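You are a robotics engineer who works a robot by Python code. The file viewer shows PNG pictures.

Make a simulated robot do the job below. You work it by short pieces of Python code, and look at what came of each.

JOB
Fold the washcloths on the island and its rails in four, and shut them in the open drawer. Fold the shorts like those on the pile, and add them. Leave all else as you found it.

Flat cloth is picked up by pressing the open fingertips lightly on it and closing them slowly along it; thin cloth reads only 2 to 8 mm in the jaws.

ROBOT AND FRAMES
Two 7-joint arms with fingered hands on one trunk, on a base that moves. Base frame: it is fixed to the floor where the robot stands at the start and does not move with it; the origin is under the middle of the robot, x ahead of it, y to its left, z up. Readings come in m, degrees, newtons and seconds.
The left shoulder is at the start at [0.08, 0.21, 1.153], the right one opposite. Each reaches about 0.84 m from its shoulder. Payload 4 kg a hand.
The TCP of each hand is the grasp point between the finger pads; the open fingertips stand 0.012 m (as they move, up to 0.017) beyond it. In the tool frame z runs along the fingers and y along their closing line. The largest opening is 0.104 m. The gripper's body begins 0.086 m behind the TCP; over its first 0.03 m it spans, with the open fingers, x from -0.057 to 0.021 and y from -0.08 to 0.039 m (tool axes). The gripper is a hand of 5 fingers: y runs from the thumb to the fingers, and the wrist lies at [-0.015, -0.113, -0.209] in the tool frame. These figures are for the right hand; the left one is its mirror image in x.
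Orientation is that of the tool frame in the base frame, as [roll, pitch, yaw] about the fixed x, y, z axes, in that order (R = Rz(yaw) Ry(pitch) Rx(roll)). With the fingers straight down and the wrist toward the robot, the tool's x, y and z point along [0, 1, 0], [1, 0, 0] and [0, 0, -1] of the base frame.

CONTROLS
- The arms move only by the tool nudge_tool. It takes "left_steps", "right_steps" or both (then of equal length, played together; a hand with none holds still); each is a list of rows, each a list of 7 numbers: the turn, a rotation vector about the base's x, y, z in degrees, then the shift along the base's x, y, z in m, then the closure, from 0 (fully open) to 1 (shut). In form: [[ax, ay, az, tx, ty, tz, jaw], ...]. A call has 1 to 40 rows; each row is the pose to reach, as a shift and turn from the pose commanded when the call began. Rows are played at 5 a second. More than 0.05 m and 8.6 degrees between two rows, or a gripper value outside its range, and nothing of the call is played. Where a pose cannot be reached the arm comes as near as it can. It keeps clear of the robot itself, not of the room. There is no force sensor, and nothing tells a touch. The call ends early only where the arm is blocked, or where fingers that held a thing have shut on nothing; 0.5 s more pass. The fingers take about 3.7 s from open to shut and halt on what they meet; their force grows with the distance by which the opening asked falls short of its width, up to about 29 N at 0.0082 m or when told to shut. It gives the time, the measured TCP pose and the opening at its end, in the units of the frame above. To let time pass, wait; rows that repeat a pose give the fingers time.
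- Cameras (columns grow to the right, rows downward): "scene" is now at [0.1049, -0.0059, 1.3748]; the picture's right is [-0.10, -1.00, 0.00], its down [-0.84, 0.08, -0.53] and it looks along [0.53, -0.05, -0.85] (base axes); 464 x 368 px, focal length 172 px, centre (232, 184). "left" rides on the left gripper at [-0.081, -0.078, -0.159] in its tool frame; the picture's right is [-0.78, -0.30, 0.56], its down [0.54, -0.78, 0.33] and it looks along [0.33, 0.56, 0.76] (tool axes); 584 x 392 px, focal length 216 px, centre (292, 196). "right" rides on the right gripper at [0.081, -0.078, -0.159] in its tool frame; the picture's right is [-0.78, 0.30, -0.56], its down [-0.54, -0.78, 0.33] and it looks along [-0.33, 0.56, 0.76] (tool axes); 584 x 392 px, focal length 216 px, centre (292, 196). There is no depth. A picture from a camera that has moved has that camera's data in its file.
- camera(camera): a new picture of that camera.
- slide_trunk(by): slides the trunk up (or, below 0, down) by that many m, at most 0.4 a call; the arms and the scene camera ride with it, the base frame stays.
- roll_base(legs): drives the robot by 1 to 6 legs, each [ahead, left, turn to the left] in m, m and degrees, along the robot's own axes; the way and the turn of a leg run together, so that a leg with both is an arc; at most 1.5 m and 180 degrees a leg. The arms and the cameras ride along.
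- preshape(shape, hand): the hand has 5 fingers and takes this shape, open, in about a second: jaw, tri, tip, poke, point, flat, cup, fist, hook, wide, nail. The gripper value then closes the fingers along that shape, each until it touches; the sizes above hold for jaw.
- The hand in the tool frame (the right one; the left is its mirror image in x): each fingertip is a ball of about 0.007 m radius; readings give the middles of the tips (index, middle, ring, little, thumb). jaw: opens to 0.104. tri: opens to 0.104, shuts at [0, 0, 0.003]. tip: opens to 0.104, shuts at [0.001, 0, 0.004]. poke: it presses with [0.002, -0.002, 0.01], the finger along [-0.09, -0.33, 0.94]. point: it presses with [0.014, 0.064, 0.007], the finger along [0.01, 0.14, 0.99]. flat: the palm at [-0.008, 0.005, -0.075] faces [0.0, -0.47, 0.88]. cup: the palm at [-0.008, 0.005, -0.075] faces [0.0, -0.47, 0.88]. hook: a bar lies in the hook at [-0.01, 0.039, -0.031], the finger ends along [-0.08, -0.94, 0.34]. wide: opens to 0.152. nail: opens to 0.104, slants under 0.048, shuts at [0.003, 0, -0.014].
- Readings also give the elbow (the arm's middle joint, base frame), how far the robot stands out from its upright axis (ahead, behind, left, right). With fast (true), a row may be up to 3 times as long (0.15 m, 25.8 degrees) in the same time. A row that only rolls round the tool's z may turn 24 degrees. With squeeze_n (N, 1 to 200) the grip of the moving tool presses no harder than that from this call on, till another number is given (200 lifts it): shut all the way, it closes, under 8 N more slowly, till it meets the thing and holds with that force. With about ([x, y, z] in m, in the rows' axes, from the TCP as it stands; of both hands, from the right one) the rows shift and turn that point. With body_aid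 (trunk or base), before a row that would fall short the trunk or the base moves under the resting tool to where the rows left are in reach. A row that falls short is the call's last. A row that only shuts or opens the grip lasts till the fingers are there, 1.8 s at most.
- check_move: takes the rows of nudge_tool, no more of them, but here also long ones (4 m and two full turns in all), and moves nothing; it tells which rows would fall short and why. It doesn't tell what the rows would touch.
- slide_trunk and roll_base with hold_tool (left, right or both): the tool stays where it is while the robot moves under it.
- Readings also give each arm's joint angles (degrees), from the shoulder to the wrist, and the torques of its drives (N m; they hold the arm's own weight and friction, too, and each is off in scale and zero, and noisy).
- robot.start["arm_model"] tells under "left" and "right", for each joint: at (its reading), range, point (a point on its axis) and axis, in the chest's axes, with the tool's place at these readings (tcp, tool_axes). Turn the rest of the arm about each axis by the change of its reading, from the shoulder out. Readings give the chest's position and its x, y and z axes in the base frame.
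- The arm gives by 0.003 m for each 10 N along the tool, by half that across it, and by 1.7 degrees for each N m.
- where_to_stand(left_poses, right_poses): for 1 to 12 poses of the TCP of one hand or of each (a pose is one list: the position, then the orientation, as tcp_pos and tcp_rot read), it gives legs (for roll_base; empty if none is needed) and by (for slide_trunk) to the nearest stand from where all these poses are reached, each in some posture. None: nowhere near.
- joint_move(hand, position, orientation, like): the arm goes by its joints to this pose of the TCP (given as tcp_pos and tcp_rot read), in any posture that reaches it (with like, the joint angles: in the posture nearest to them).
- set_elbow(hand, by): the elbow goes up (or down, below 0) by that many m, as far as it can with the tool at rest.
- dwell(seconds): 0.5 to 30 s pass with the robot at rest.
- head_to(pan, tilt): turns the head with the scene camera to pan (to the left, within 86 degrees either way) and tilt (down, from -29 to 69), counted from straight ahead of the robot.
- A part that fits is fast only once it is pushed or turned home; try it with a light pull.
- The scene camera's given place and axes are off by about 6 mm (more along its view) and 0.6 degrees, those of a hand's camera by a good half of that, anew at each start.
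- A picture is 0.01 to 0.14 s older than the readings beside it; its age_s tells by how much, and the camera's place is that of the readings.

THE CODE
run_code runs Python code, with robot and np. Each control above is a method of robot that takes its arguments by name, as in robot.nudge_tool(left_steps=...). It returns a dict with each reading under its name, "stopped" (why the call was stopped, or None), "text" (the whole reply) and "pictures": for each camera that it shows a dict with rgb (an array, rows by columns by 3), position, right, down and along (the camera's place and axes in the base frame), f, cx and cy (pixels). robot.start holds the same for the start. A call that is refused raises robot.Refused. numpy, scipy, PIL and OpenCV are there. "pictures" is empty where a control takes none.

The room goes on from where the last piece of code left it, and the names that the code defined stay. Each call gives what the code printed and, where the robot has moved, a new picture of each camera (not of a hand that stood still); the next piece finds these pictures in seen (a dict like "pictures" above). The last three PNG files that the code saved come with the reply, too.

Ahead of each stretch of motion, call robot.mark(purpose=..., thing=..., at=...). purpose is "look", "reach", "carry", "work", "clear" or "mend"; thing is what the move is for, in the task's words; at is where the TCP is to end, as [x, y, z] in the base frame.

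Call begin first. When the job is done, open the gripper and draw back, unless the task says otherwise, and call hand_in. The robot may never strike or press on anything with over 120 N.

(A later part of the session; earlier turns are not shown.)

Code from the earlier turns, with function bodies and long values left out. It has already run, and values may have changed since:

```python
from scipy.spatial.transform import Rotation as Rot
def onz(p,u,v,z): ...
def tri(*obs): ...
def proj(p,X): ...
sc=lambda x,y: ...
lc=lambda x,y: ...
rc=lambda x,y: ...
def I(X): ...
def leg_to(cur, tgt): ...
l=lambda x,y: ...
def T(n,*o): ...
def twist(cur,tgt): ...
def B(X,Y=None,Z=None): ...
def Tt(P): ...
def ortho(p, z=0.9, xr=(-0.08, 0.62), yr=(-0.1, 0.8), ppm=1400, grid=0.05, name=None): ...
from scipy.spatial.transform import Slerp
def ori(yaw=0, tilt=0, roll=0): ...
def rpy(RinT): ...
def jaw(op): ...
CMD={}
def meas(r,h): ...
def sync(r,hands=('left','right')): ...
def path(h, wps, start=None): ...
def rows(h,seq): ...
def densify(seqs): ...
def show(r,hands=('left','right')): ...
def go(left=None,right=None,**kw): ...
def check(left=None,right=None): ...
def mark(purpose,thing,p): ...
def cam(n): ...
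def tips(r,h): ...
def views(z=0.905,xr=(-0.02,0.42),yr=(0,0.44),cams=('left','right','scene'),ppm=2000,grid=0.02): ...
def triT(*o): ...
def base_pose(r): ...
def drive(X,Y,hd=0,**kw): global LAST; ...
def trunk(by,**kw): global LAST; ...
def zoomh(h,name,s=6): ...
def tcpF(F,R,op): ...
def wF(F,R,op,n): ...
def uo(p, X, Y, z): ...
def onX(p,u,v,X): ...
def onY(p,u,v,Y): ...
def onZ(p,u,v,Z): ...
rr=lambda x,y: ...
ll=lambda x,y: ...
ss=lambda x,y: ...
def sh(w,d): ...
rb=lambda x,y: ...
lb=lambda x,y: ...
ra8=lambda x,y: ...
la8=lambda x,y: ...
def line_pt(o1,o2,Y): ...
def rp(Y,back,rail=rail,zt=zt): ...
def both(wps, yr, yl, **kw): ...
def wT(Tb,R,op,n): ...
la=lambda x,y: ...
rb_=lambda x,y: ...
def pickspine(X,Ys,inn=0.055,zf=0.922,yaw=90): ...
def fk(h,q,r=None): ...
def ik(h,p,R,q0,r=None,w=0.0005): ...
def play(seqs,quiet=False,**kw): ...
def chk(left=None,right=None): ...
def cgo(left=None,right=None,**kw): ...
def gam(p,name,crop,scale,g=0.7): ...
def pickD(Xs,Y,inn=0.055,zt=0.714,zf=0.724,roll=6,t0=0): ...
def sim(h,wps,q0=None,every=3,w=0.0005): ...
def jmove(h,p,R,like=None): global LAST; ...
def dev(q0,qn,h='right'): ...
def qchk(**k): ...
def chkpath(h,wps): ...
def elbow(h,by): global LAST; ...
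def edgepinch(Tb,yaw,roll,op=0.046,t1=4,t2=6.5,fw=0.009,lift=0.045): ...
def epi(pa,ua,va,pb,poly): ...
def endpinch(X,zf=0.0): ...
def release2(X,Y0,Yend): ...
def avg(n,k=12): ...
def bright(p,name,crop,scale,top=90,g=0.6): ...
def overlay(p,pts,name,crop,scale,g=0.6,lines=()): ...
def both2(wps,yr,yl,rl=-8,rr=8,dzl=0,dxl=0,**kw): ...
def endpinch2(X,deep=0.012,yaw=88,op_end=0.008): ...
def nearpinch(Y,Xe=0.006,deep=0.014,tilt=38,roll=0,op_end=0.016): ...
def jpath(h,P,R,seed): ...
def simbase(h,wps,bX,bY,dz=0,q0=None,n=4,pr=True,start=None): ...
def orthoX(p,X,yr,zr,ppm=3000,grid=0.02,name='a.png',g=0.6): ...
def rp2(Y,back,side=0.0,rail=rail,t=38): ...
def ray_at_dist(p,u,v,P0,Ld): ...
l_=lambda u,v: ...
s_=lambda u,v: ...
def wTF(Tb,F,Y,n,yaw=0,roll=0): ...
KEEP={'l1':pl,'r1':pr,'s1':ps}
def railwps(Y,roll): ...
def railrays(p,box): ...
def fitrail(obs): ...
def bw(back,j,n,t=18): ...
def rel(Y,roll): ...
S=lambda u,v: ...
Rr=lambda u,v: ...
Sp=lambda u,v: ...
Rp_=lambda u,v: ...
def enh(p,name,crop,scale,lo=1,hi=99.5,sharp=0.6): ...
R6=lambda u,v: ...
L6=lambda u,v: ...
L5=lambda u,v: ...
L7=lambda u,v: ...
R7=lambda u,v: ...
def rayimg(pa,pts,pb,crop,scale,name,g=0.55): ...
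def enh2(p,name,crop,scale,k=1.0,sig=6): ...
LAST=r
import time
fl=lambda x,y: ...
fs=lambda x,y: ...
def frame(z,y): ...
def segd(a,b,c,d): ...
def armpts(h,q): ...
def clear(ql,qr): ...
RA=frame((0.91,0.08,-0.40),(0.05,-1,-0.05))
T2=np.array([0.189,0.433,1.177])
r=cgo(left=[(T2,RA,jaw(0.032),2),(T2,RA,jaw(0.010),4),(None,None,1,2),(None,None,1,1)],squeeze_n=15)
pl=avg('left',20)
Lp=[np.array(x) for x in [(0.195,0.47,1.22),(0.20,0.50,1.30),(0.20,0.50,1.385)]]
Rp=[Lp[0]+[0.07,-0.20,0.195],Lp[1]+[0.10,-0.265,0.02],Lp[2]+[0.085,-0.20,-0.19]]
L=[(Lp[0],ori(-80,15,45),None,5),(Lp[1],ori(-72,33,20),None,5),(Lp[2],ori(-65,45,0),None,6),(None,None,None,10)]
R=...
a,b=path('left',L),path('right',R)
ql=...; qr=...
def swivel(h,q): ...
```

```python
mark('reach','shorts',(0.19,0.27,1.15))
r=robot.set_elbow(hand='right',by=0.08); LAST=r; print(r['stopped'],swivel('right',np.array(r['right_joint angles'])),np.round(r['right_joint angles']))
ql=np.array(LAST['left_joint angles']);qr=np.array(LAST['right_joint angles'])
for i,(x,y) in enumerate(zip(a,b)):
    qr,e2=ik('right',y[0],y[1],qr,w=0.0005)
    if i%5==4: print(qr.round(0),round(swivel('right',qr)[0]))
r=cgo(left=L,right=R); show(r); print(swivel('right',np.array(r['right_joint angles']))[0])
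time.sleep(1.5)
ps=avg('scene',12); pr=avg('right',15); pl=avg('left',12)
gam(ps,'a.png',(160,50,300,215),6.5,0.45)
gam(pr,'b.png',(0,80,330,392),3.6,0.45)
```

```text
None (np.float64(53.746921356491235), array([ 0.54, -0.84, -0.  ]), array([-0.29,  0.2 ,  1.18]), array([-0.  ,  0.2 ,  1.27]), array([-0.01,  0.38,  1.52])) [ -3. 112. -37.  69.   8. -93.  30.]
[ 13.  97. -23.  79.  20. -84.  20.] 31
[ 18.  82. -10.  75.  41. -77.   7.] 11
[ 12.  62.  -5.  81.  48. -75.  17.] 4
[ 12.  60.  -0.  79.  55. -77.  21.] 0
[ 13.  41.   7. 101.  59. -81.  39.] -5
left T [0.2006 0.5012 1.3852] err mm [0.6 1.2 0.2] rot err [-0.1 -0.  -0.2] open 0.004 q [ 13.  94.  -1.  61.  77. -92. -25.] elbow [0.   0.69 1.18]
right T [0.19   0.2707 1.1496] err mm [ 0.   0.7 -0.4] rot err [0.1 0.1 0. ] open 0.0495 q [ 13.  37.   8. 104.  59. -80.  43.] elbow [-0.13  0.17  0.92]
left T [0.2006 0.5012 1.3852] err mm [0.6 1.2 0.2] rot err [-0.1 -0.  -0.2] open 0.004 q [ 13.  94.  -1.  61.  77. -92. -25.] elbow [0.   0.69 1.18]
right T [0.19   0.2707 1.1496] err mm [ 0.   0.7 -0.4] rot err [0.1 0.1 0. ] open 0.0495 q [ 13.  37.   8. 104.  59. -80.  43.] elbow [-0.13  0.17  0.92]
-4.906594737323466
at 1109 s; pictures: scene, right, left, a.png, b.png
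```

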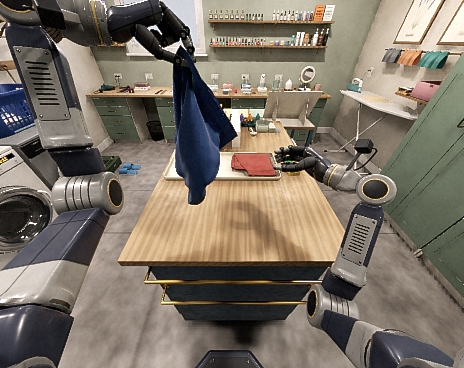

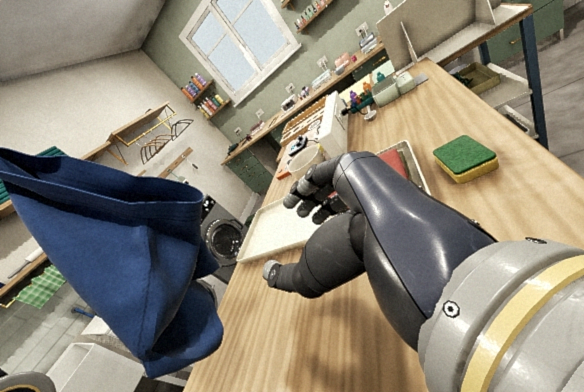

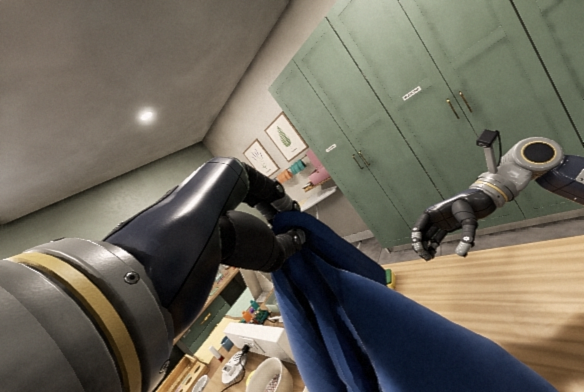

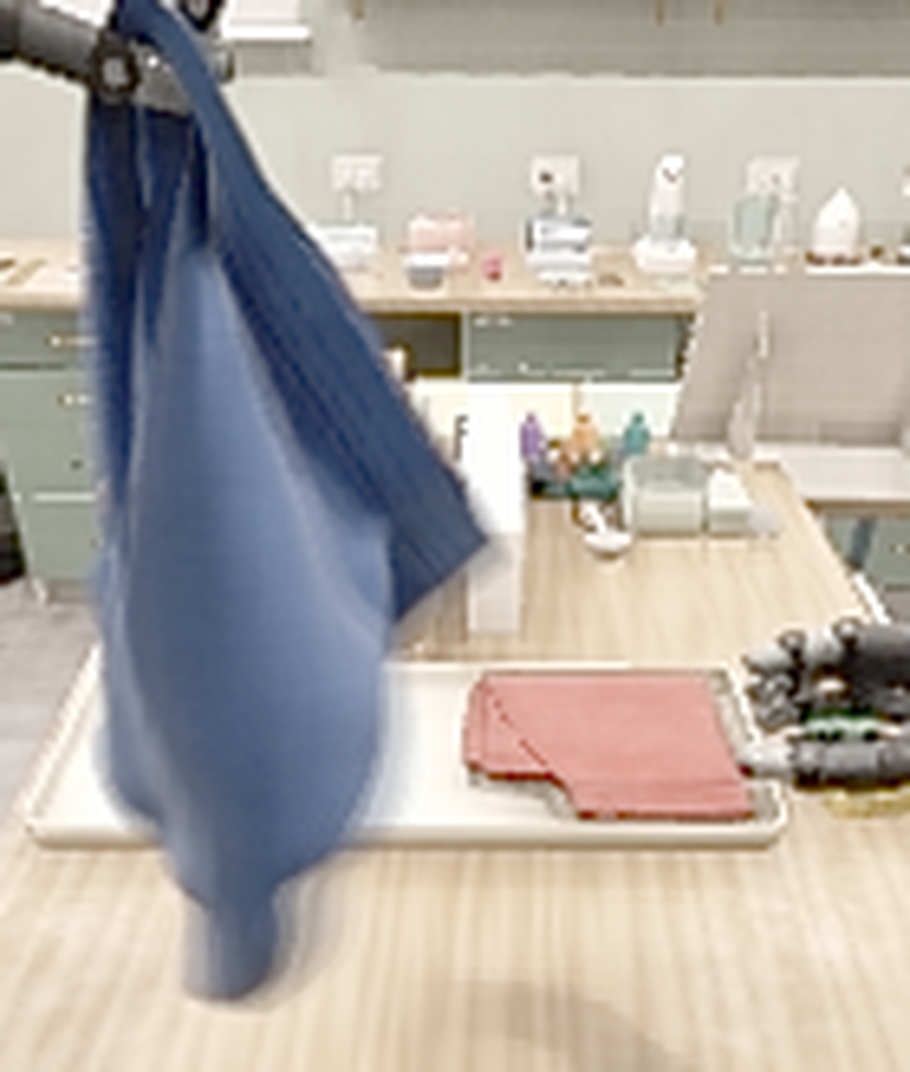

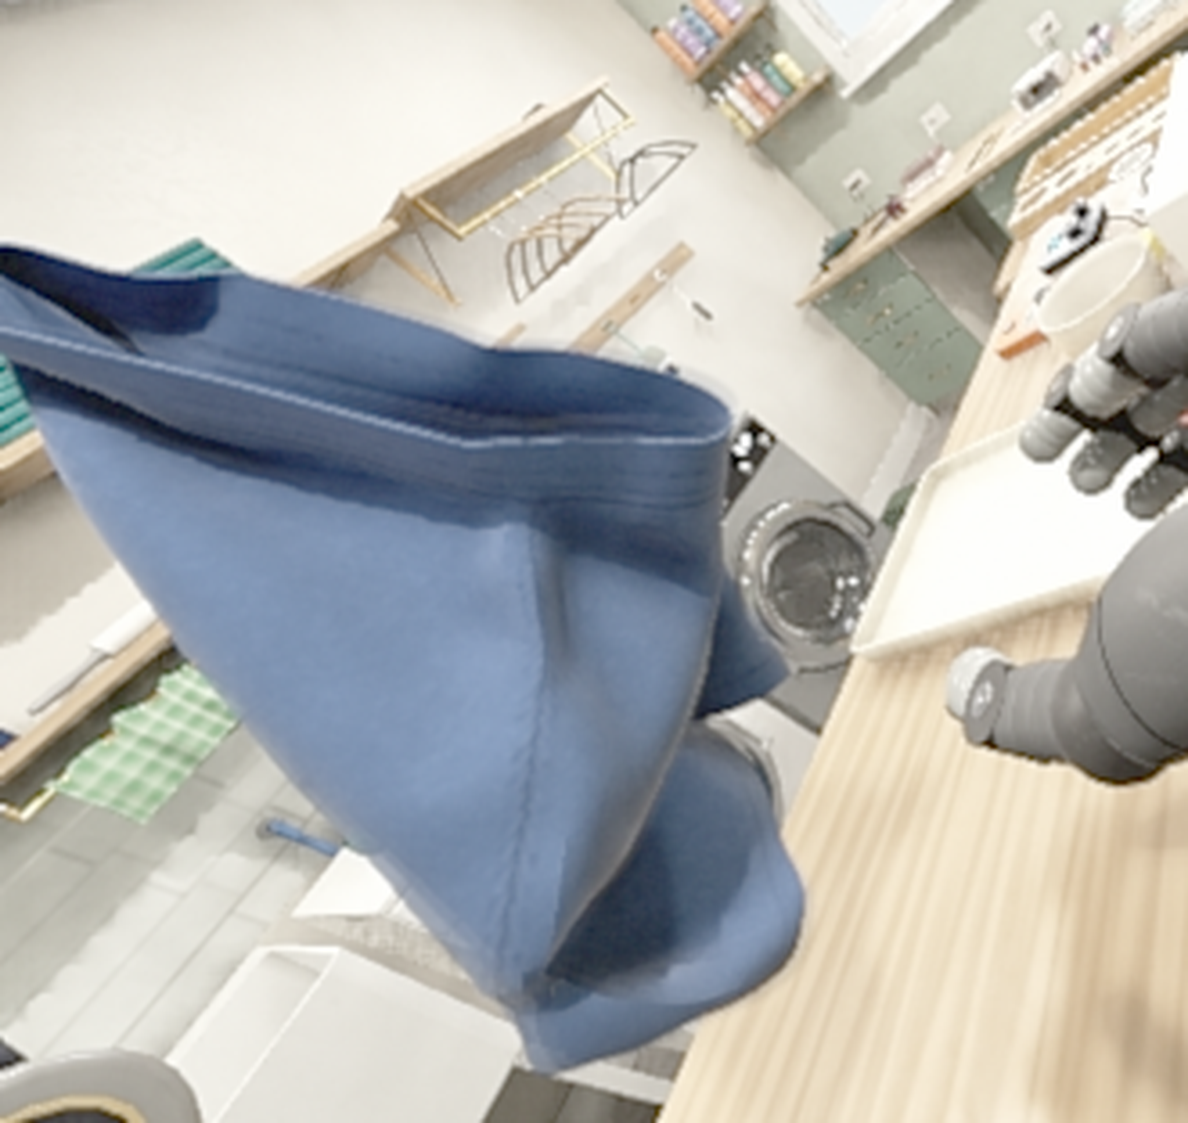

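```python
time.sleep(2)
ps=avg('scene',25); pr=avg('right',30); pl=avg('left',40)
KEEP['s13'],KEEP['l13'],KEEP['r13']=ps,pl,pr
enh2(pr,'a.png',(0,135,235,385),5,k=1.5,sig=4)
enh2(pl,'b.png',(255,195,475,392),5.5,k=1.3,sig=5)
enh2(ps,'c.png',(165,40,245,210),7,k=1.3,sig=2.5)
```

```text
at 1109 s; pictures: a.png, b.png, c.png
```

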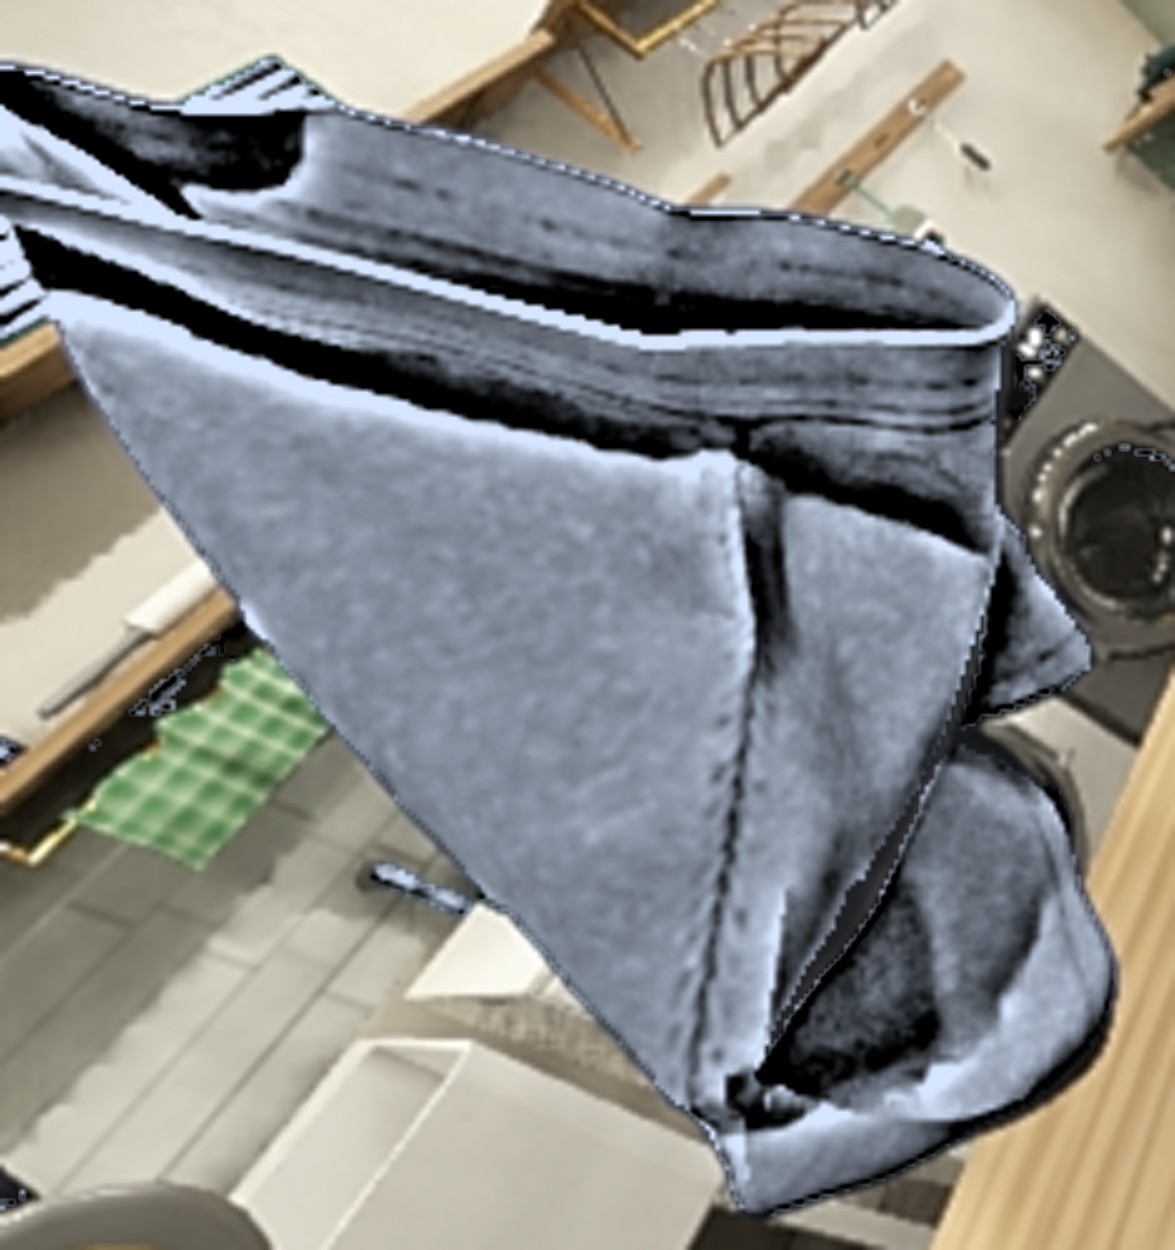

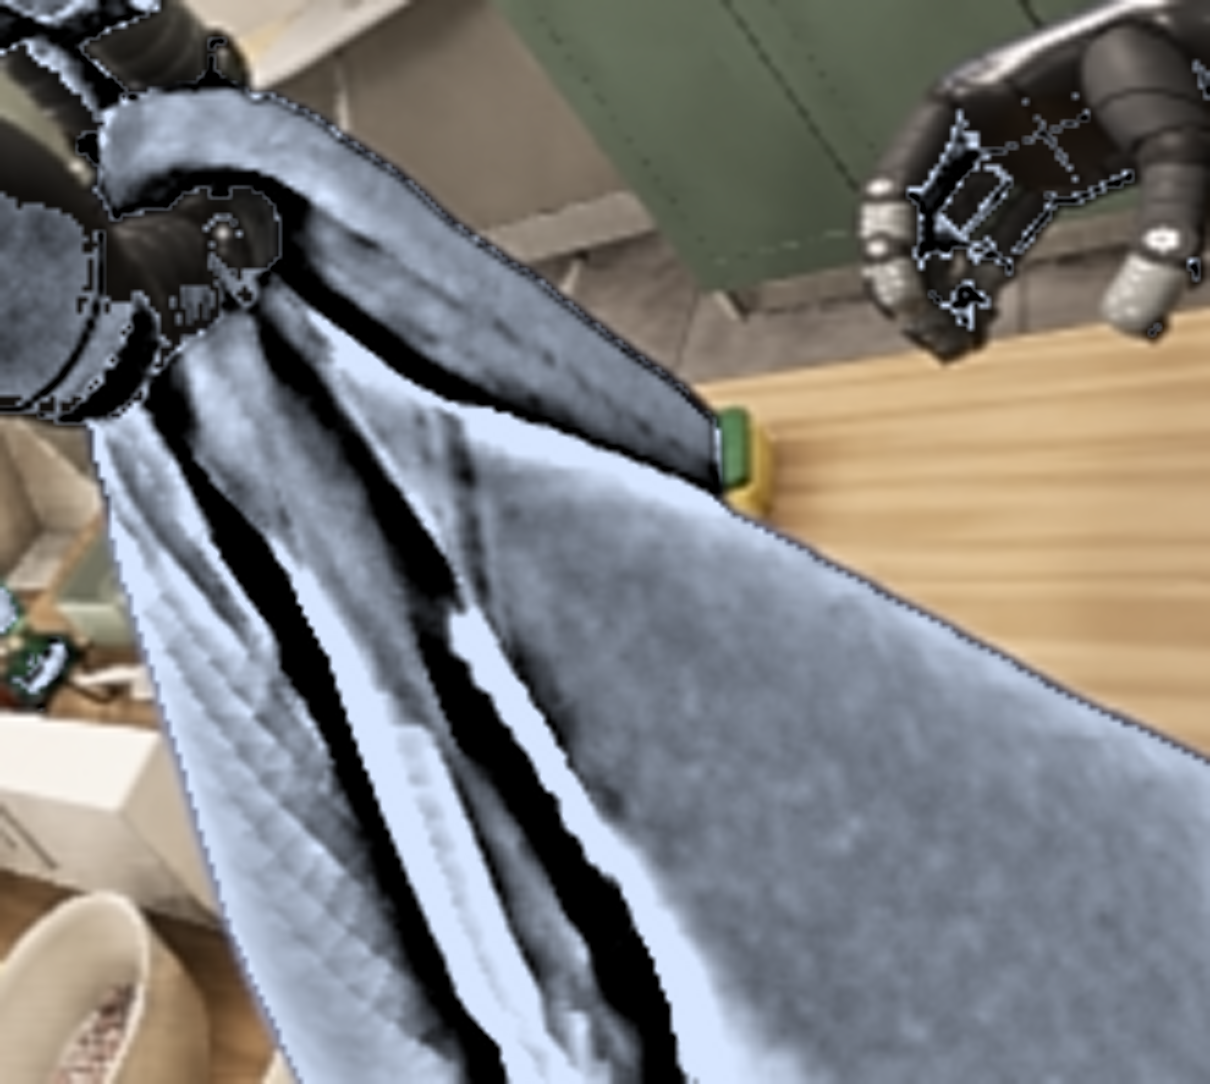

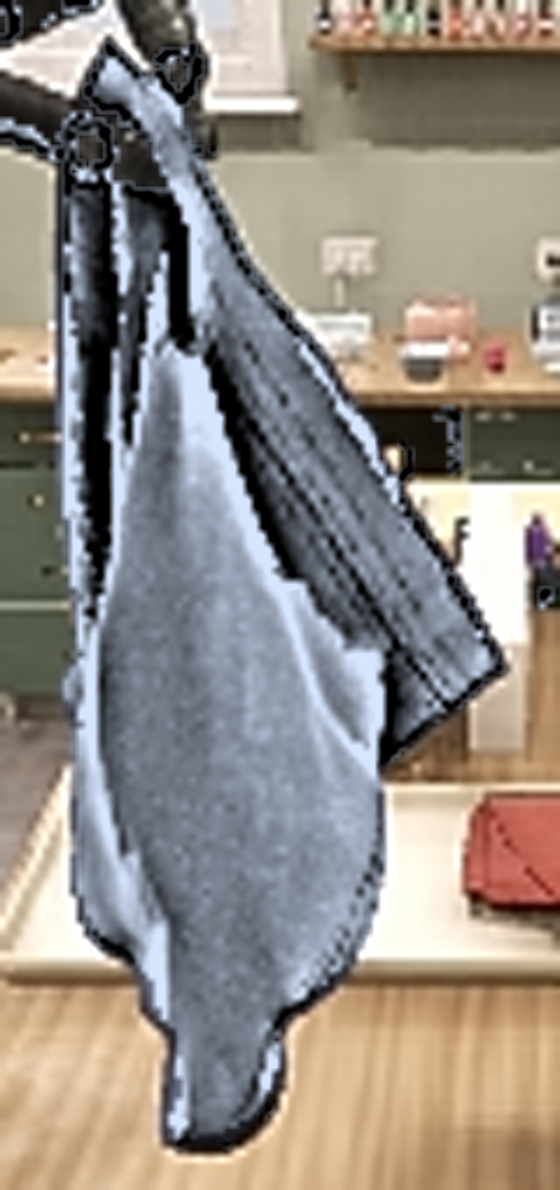

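```python
fr=lambda x,y:(x/5,135+y/5); fs=lambda x,y:(165+x/7,40+y/7)
edge_s=[fs(185,150),fs(240,260),fs(340,370),fs(405,500),fs(505,668)]
for q in [(100,205),(400,278),(650,342),(800,338),(950,340),(1010,310)]:
    print('near edge',q,epi(pr,*fr(*q),ps,edge_s))
band_s=[fs(215,350),fs(260,430),fs(330,550),fs(390,640),fs(450,712)]
for q in [(500,378),(735,418),(860,425),(990,420)]:
    print('band seam',q,epi(pr,*fr(*q),ps,band_s))
seam_s=[fs(385,650),fs(380,760),fs(380,880),fs(350,950),fs(290,1010)]
for q in [(738,470),(752,640),(735,800),(695,1080)]:
    print('seam',q,epi(pr,*fr(*q),ps,seam_s))
print(Tt(pr['position']),Tt(ps['position']))
rayimg(pr,[fr(650,342),fr(735,418),fr(680,208),fr(1010,310),fr(752,640),fr(695,1080)],ps,(165,40,260,210),7,'a.png',g=0.45)
rayimg(pr,[fr(650,342),fr(735,418),fr(680,208),fr(1010,310),fr(752,640),fr(695,1080)],pl,(255,195,584,392),3.6,'b.png',g=0.45)
gam(pr,'c.png',(90,160,215,270),10,0.55)
```

```text
near edge (100, 205) (array([0.188, 0.462, 1.339]), 0.0001)
near edge (400, 278) (array([0.197, 0.439, 1.296]), 0.0002)
near edge (650, 342) (array([0.205, 0.418, 1.255]), 0.0004)
near edge (800, 338) (array([0.222, 0.41 , 1.234]), 0.0001)
near edge (950, 340) (array([0.24, 0.4 , 1.21]), 0.0)
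near edge (1010, 310) (array([0.258, 0.399, 1.202]), 0.0004)
band seam (500, 378) (array([0.201, 0.465, 1.272]), 0.0002)
band seam (735, 418) (array([0.214, 0.445, 1.23 ]), 0.0001)
band seam (860, 425) (array([0.225, 0.433, 1.208]), 0.0002)
band seam (990, 420) (array([0.242, 0.421, 1.184]), 0.0002)
seam (738, 470) (array([0.205, 0.445, 1.222]), 0.0001)
seam (752, 640) (array([0.174, 0.447, 1.194]), 0.0001)
seam (735, 800) (array([0.144, 0.446, 1.176]), 0.0003)
seam (695, 1080) (array([0.1  , 0.47 , 1.143]), 0.0001)
[0.0746 0.1537 1.2542] [-0.2448  0.4115  1.4237]
at 1109 s; pictures: a.png, b.png, c.png
```

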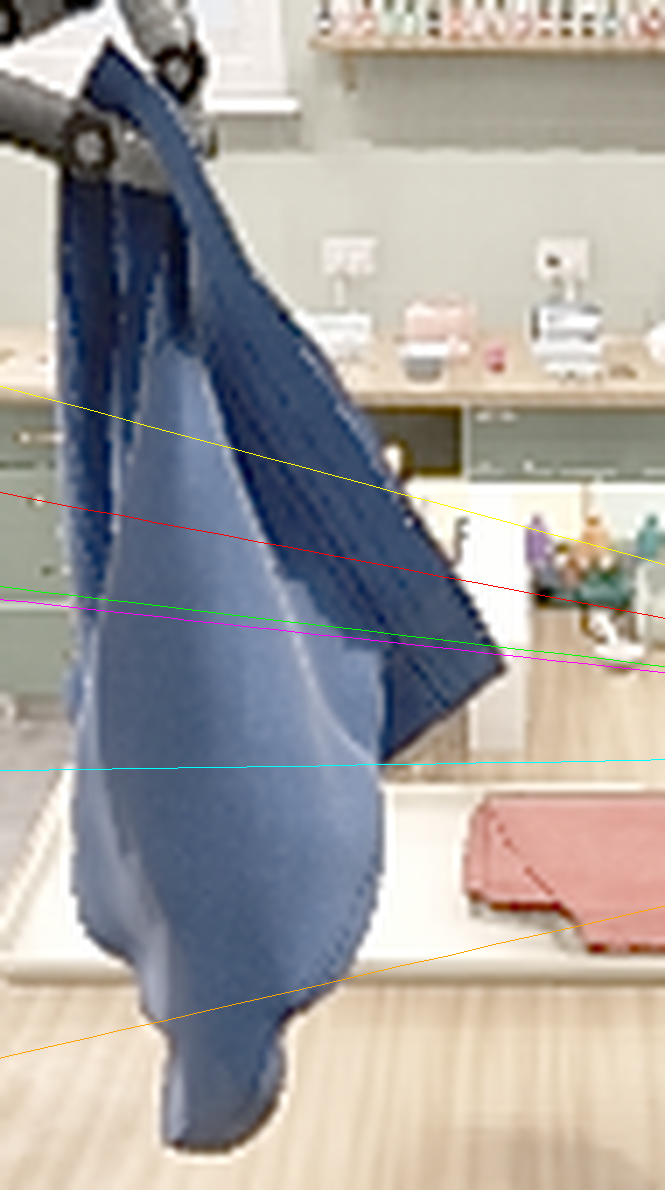

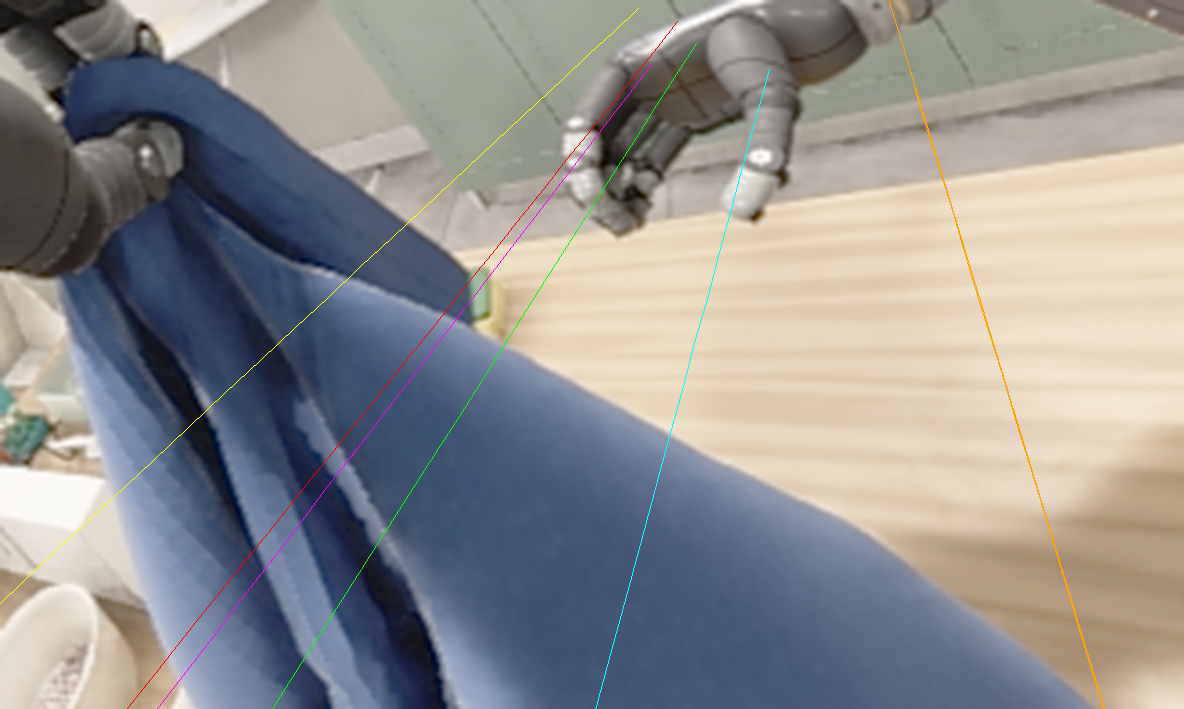

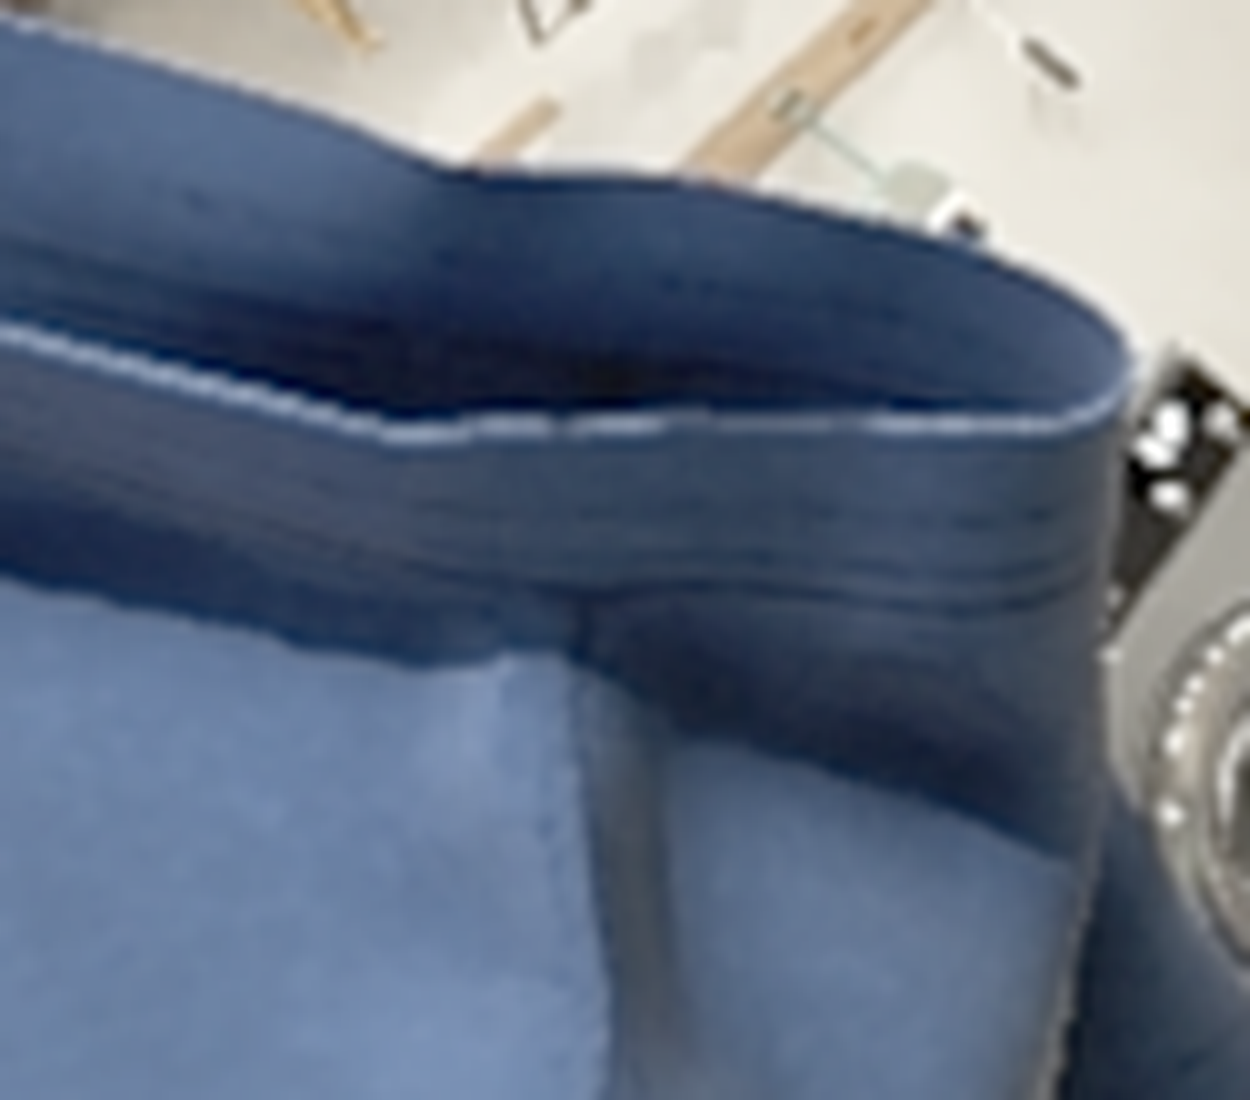

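```python
print('far kink',epi(pr,*fr(680,208),ps,[fs(240,255),fs(345,365),fs(410,480),fs(505,660)]))
mark('reach','shorts',(0.21,0.432,1.24))
r=robot.preshape(shape='tri',hand='right'); LAST=r; print(r['right_opening']); CMD['right']=(CMD['right'][0],CMD['right'][1],0.0)
RB=frame((0.16,0.78,-0.60),(0.9,0.09,0.42)); print(RB.as_matrix().round(2))
P2=np.array([0.205,0.416,1.255]); zB=RB.apply([0,0,1])
R=[((0.19,0.33,1.235),Rot.from_matrix(Slerp([0,1],Rot.concatenate([CMD['right'][1],RB]))(0.55).as_matrix()),jaw(0.06),5),(P2-0.035*zB,RB,jaw(0.034),5)]
sim('right',R+[(P2+0.022*zB,RB,None,3)],every=3)
r=cgo(right=R); show(r,('right',))
time.sleep(0.4)
ps=avg('scene',12); pr=avg('right',20); pl=avg('left',12)
gam(pr,'a.png',(180,130,400,330),5.5,0.5)
gam(ps,'b.png',(190,60,300,170),9,0.45)
gam(pl,'c.png',(300,170,470,320),6,0.45)
print(tips(r,'right').round(3))
```

```text
far kink (array([0.243, 0.431, 1.272]), 0.0)
0.097
[[-0.38  0.91  0.16]
 [ 0.61  0.12  0.78]
 [ 0.69  0.4  -0.6 ]]
[0.19 0.3  1.2 ] [ 12.  48.   3. 102.  55. -84.  42.] 0.0 elb [-0.08  0.16  0.96] wr [0.04 0.12 1.23]
[0.19 0.34 1.25] [  9.  60.  -2.  98.  52. -86.  41.] 0.0 elb [-0.04  0.16  1.01] wr [0.05 0.15 1.3 ]
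[0.2  0.38 1.27] [  7.  69.  -6.  92.  50. -86.  38.] 0.0 elb [-0.02  0.17  1.05] wr [0.06 0.19 1.34]
[0.21 0.42 1.25] [  2.  67. -11.  91.  46. -81.  37.] 0.0 elb [-0.02  0.19  1.04] wr [0.08 0.24 1.32]
[0.21 0.43 1.24] [  1.  66. -11.  91.  45. -79.  37.] 0.0 elb [-0.02  0.19  1.03] wr [0.08 0.25 1.31]
right T [0.1995 0.3895 1.2759] err mm [ 0.2  0.9 -0.2] rot err [-0.   0.1 -0.1] open 0.032 q [  6.  71.  -8.  91.  50. -86.  36.] elbow [-0.01  0.17  1.06]
right T [0.1995 0.3895 1.2759] err mm [ 0.2  0.9 -0.2] rot err [-0.   0.1 -0.1] open 0.032 q [  6.  71.  -8.  91.  50. -86.  36.] elbow [-0.01  0.17  1.06]
[[0.215 0.4   1.288]
 [0.222 0.389 1.276]
 [0.194 0.329 1.29 ]
 [0.196 0.317 1.286]
 [0.18  0.389 1.267]]
at 1113 s; pictures: scene, right, a.png, b.png, c.png
```

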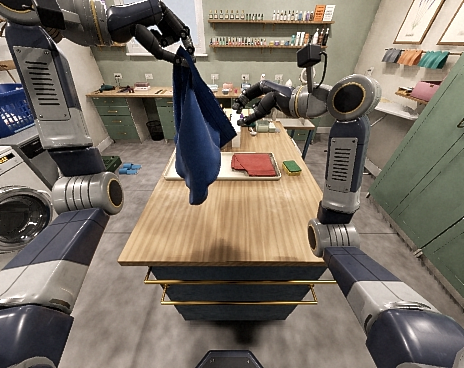

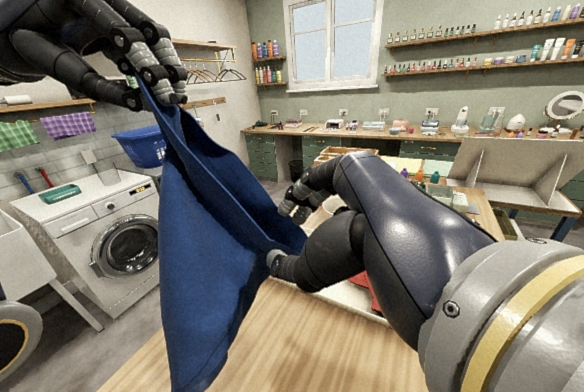

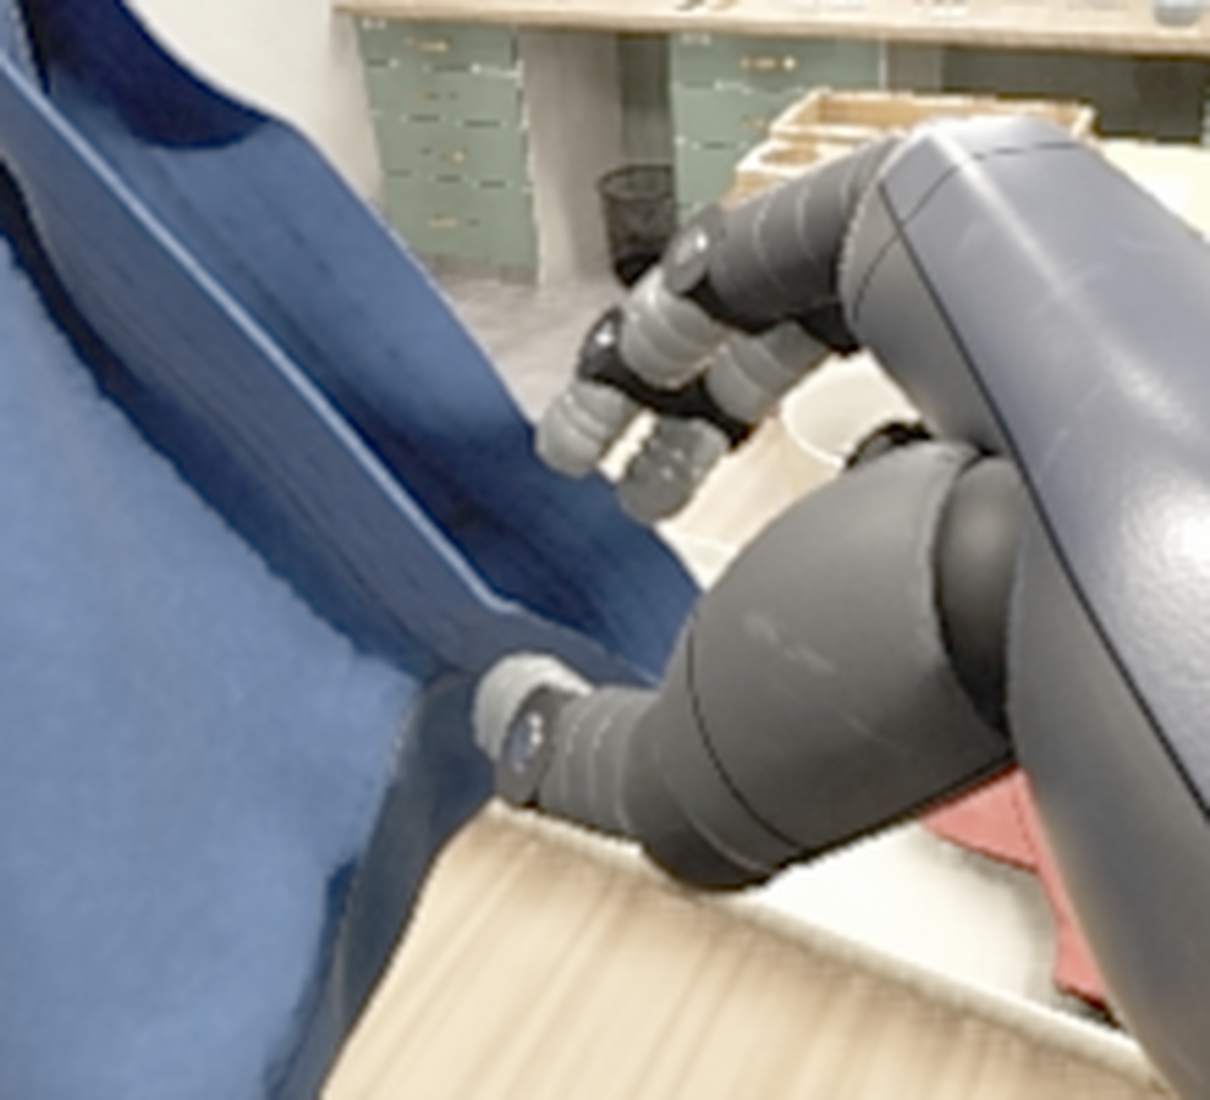

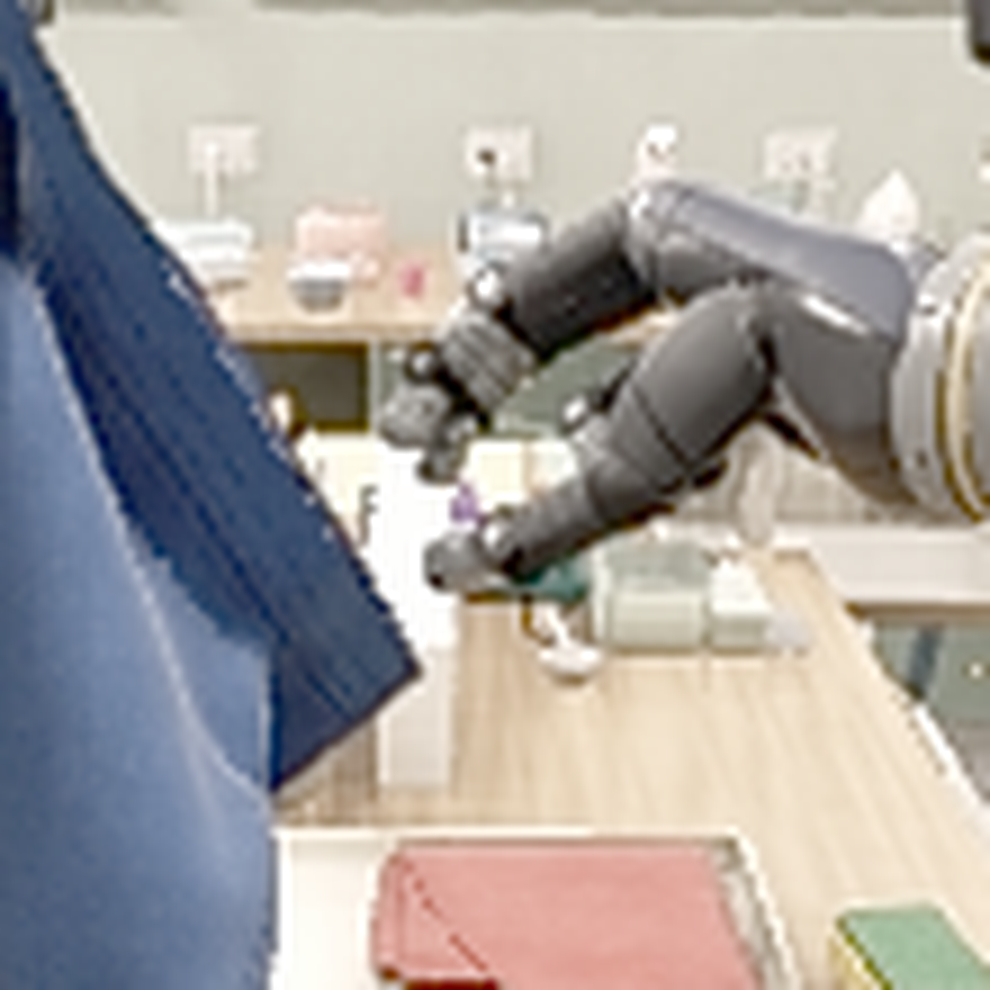

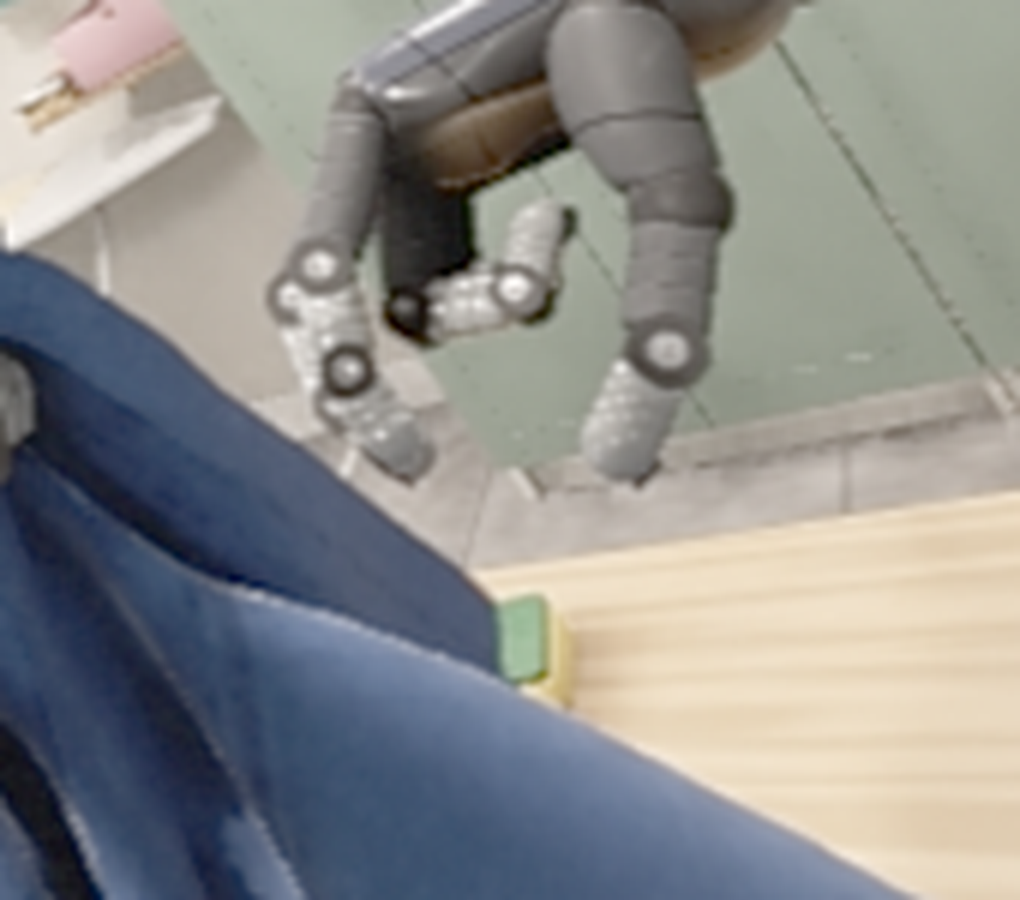

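```python
r13=KEEP['r13']; KEEP['r14']=pr
def intool(h,x):
    p,R_=meas(LAST,h); return R_.inv().apply(np.array(x)-p).round(4)
k=triT((pr,270,240),(r13,129.5,203.3)); j=triT((pr,260,252.7),(r13,148,219.8)); f=triT((pr,280,208),(r13,136,177))
print(k,intool('right',k[0])); print(j,intool('right',j[0])); print(f,intool('right',f[0]))
e=epi(pr,240,206,r13,[fr(100,205),fr(400,278),fr(650,342)]); print(e,intool('right',e[0]))
e=epi(pr,295,252,r13,[fr(650,342),fr(800,338),fr(950,340)]); print(e,intool('right',e[0]))
print(np.array(LAST['right_fingertips']))
gam(pr,'a.png',(120,50,280,210),7,0.5)
```

```text
(array([0.205, 0.418, 1.256]), [0.0004, 0.0004]) [0.0016 0.0005 0.0352]
(array([0.21 , 0.438, 1.229]), [0.0008, 0.0008]) [-0.0068 -0.0033  0.0679]
(array([0.24 , 0.426, 1.272]), [0.0006, 0.0006]) [0.0042 0.0396 0.0374]
(array([0.198, 0.441, 1.296]), 0.0) [0.046  0.0127 0.0279]
(array([0.233, 0.407, 1.221]), 0.0) [-0.0401  0.0107  0.0522]
[[ 0.0087  0.0199  0.0033]
 [-0.0092  0.0205  0.003 ]
 [-0.0246 -0.0064 -0.0567]
 [-0.0361 -0.0083 -0.0633]
 [ 0.0012 -0.0211  0.002 ]]
at 1113 s; pictures: a.png
```

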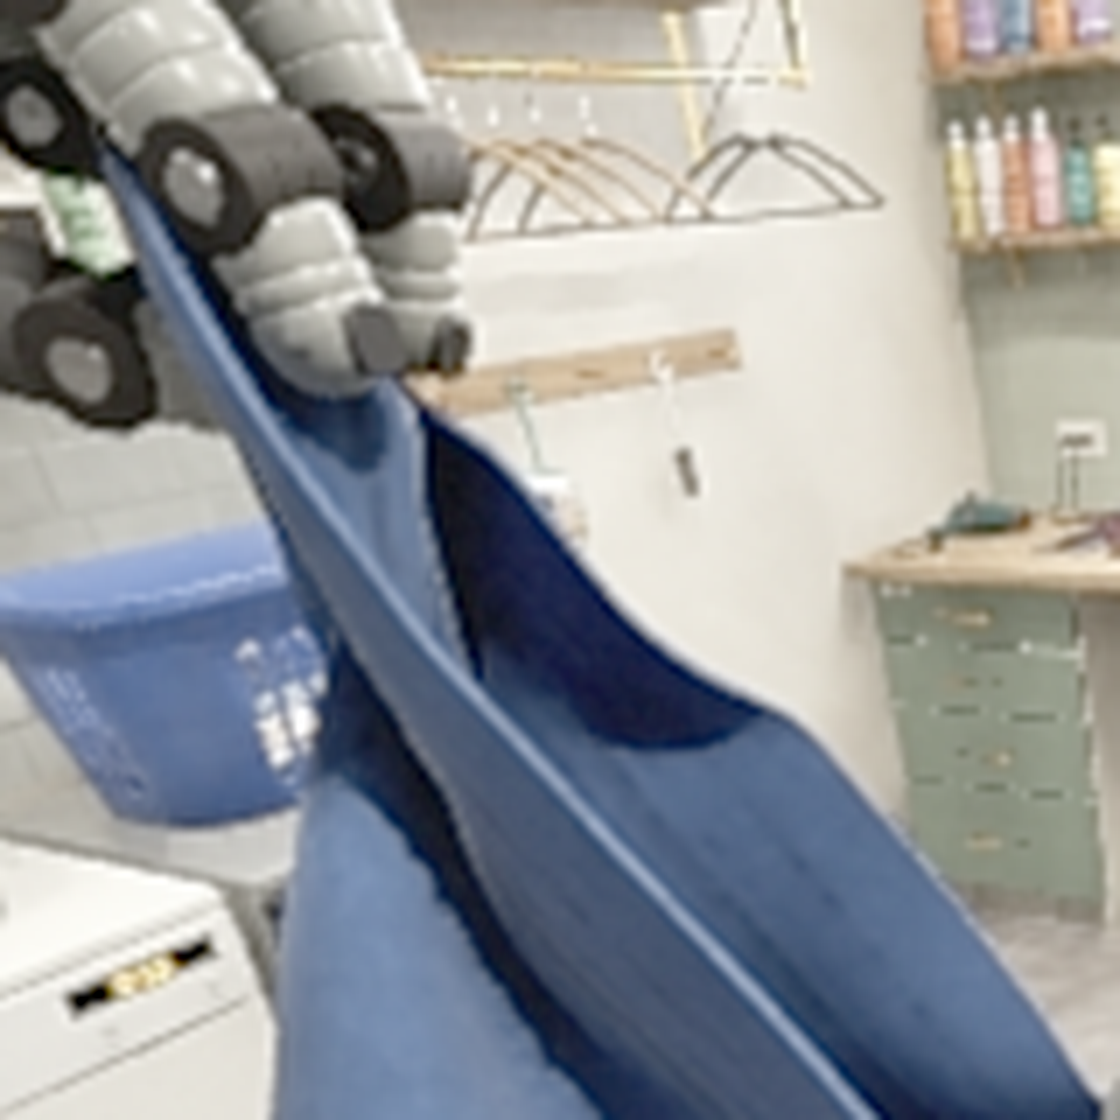

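```python
p0=CMD['right'][0]; TB=p0+RB.apply([-0.004,-0.002,0.056])
r=cgo(right=[(p0+RB.apply([-0.002,-0.001,0.03]),RB,jaw(0.028),2),(TB,RB,jaw(0.024),3),(TB,RB,jaw(0.008),3),(None,None,1,2),(None,None,1,1)],squeeze_n=15); show(r,('right',))
pr=avg('right',12); ps=avg('scene',8)
gam(pr,'a.png',(180,130,400,330),5.5,0.5)
gam(ps,'b.png',(190,60,300,170),9,0.45)
```

```text
right T [0.2077 0.4307 1.2393] err mm [-0.4  1.   0.5] rot err [-0.   0.1 -0.2] open 0.005 q [  2.  65. -12.  92.  45. -80.  37.] elbow [-0.03  0.19  1.03]
right T [0.2077 0.4307 1.2393] err mm [-0.4  1.   0.5] rot err [-0.   0.1 -0.2] open 0.005 q [  2.  65. -12.  92.  45. -80.  37.] elbow [-0.03  0.19  1.03]
at 1120 s; pictures: scene, right, a.png, b.png
```

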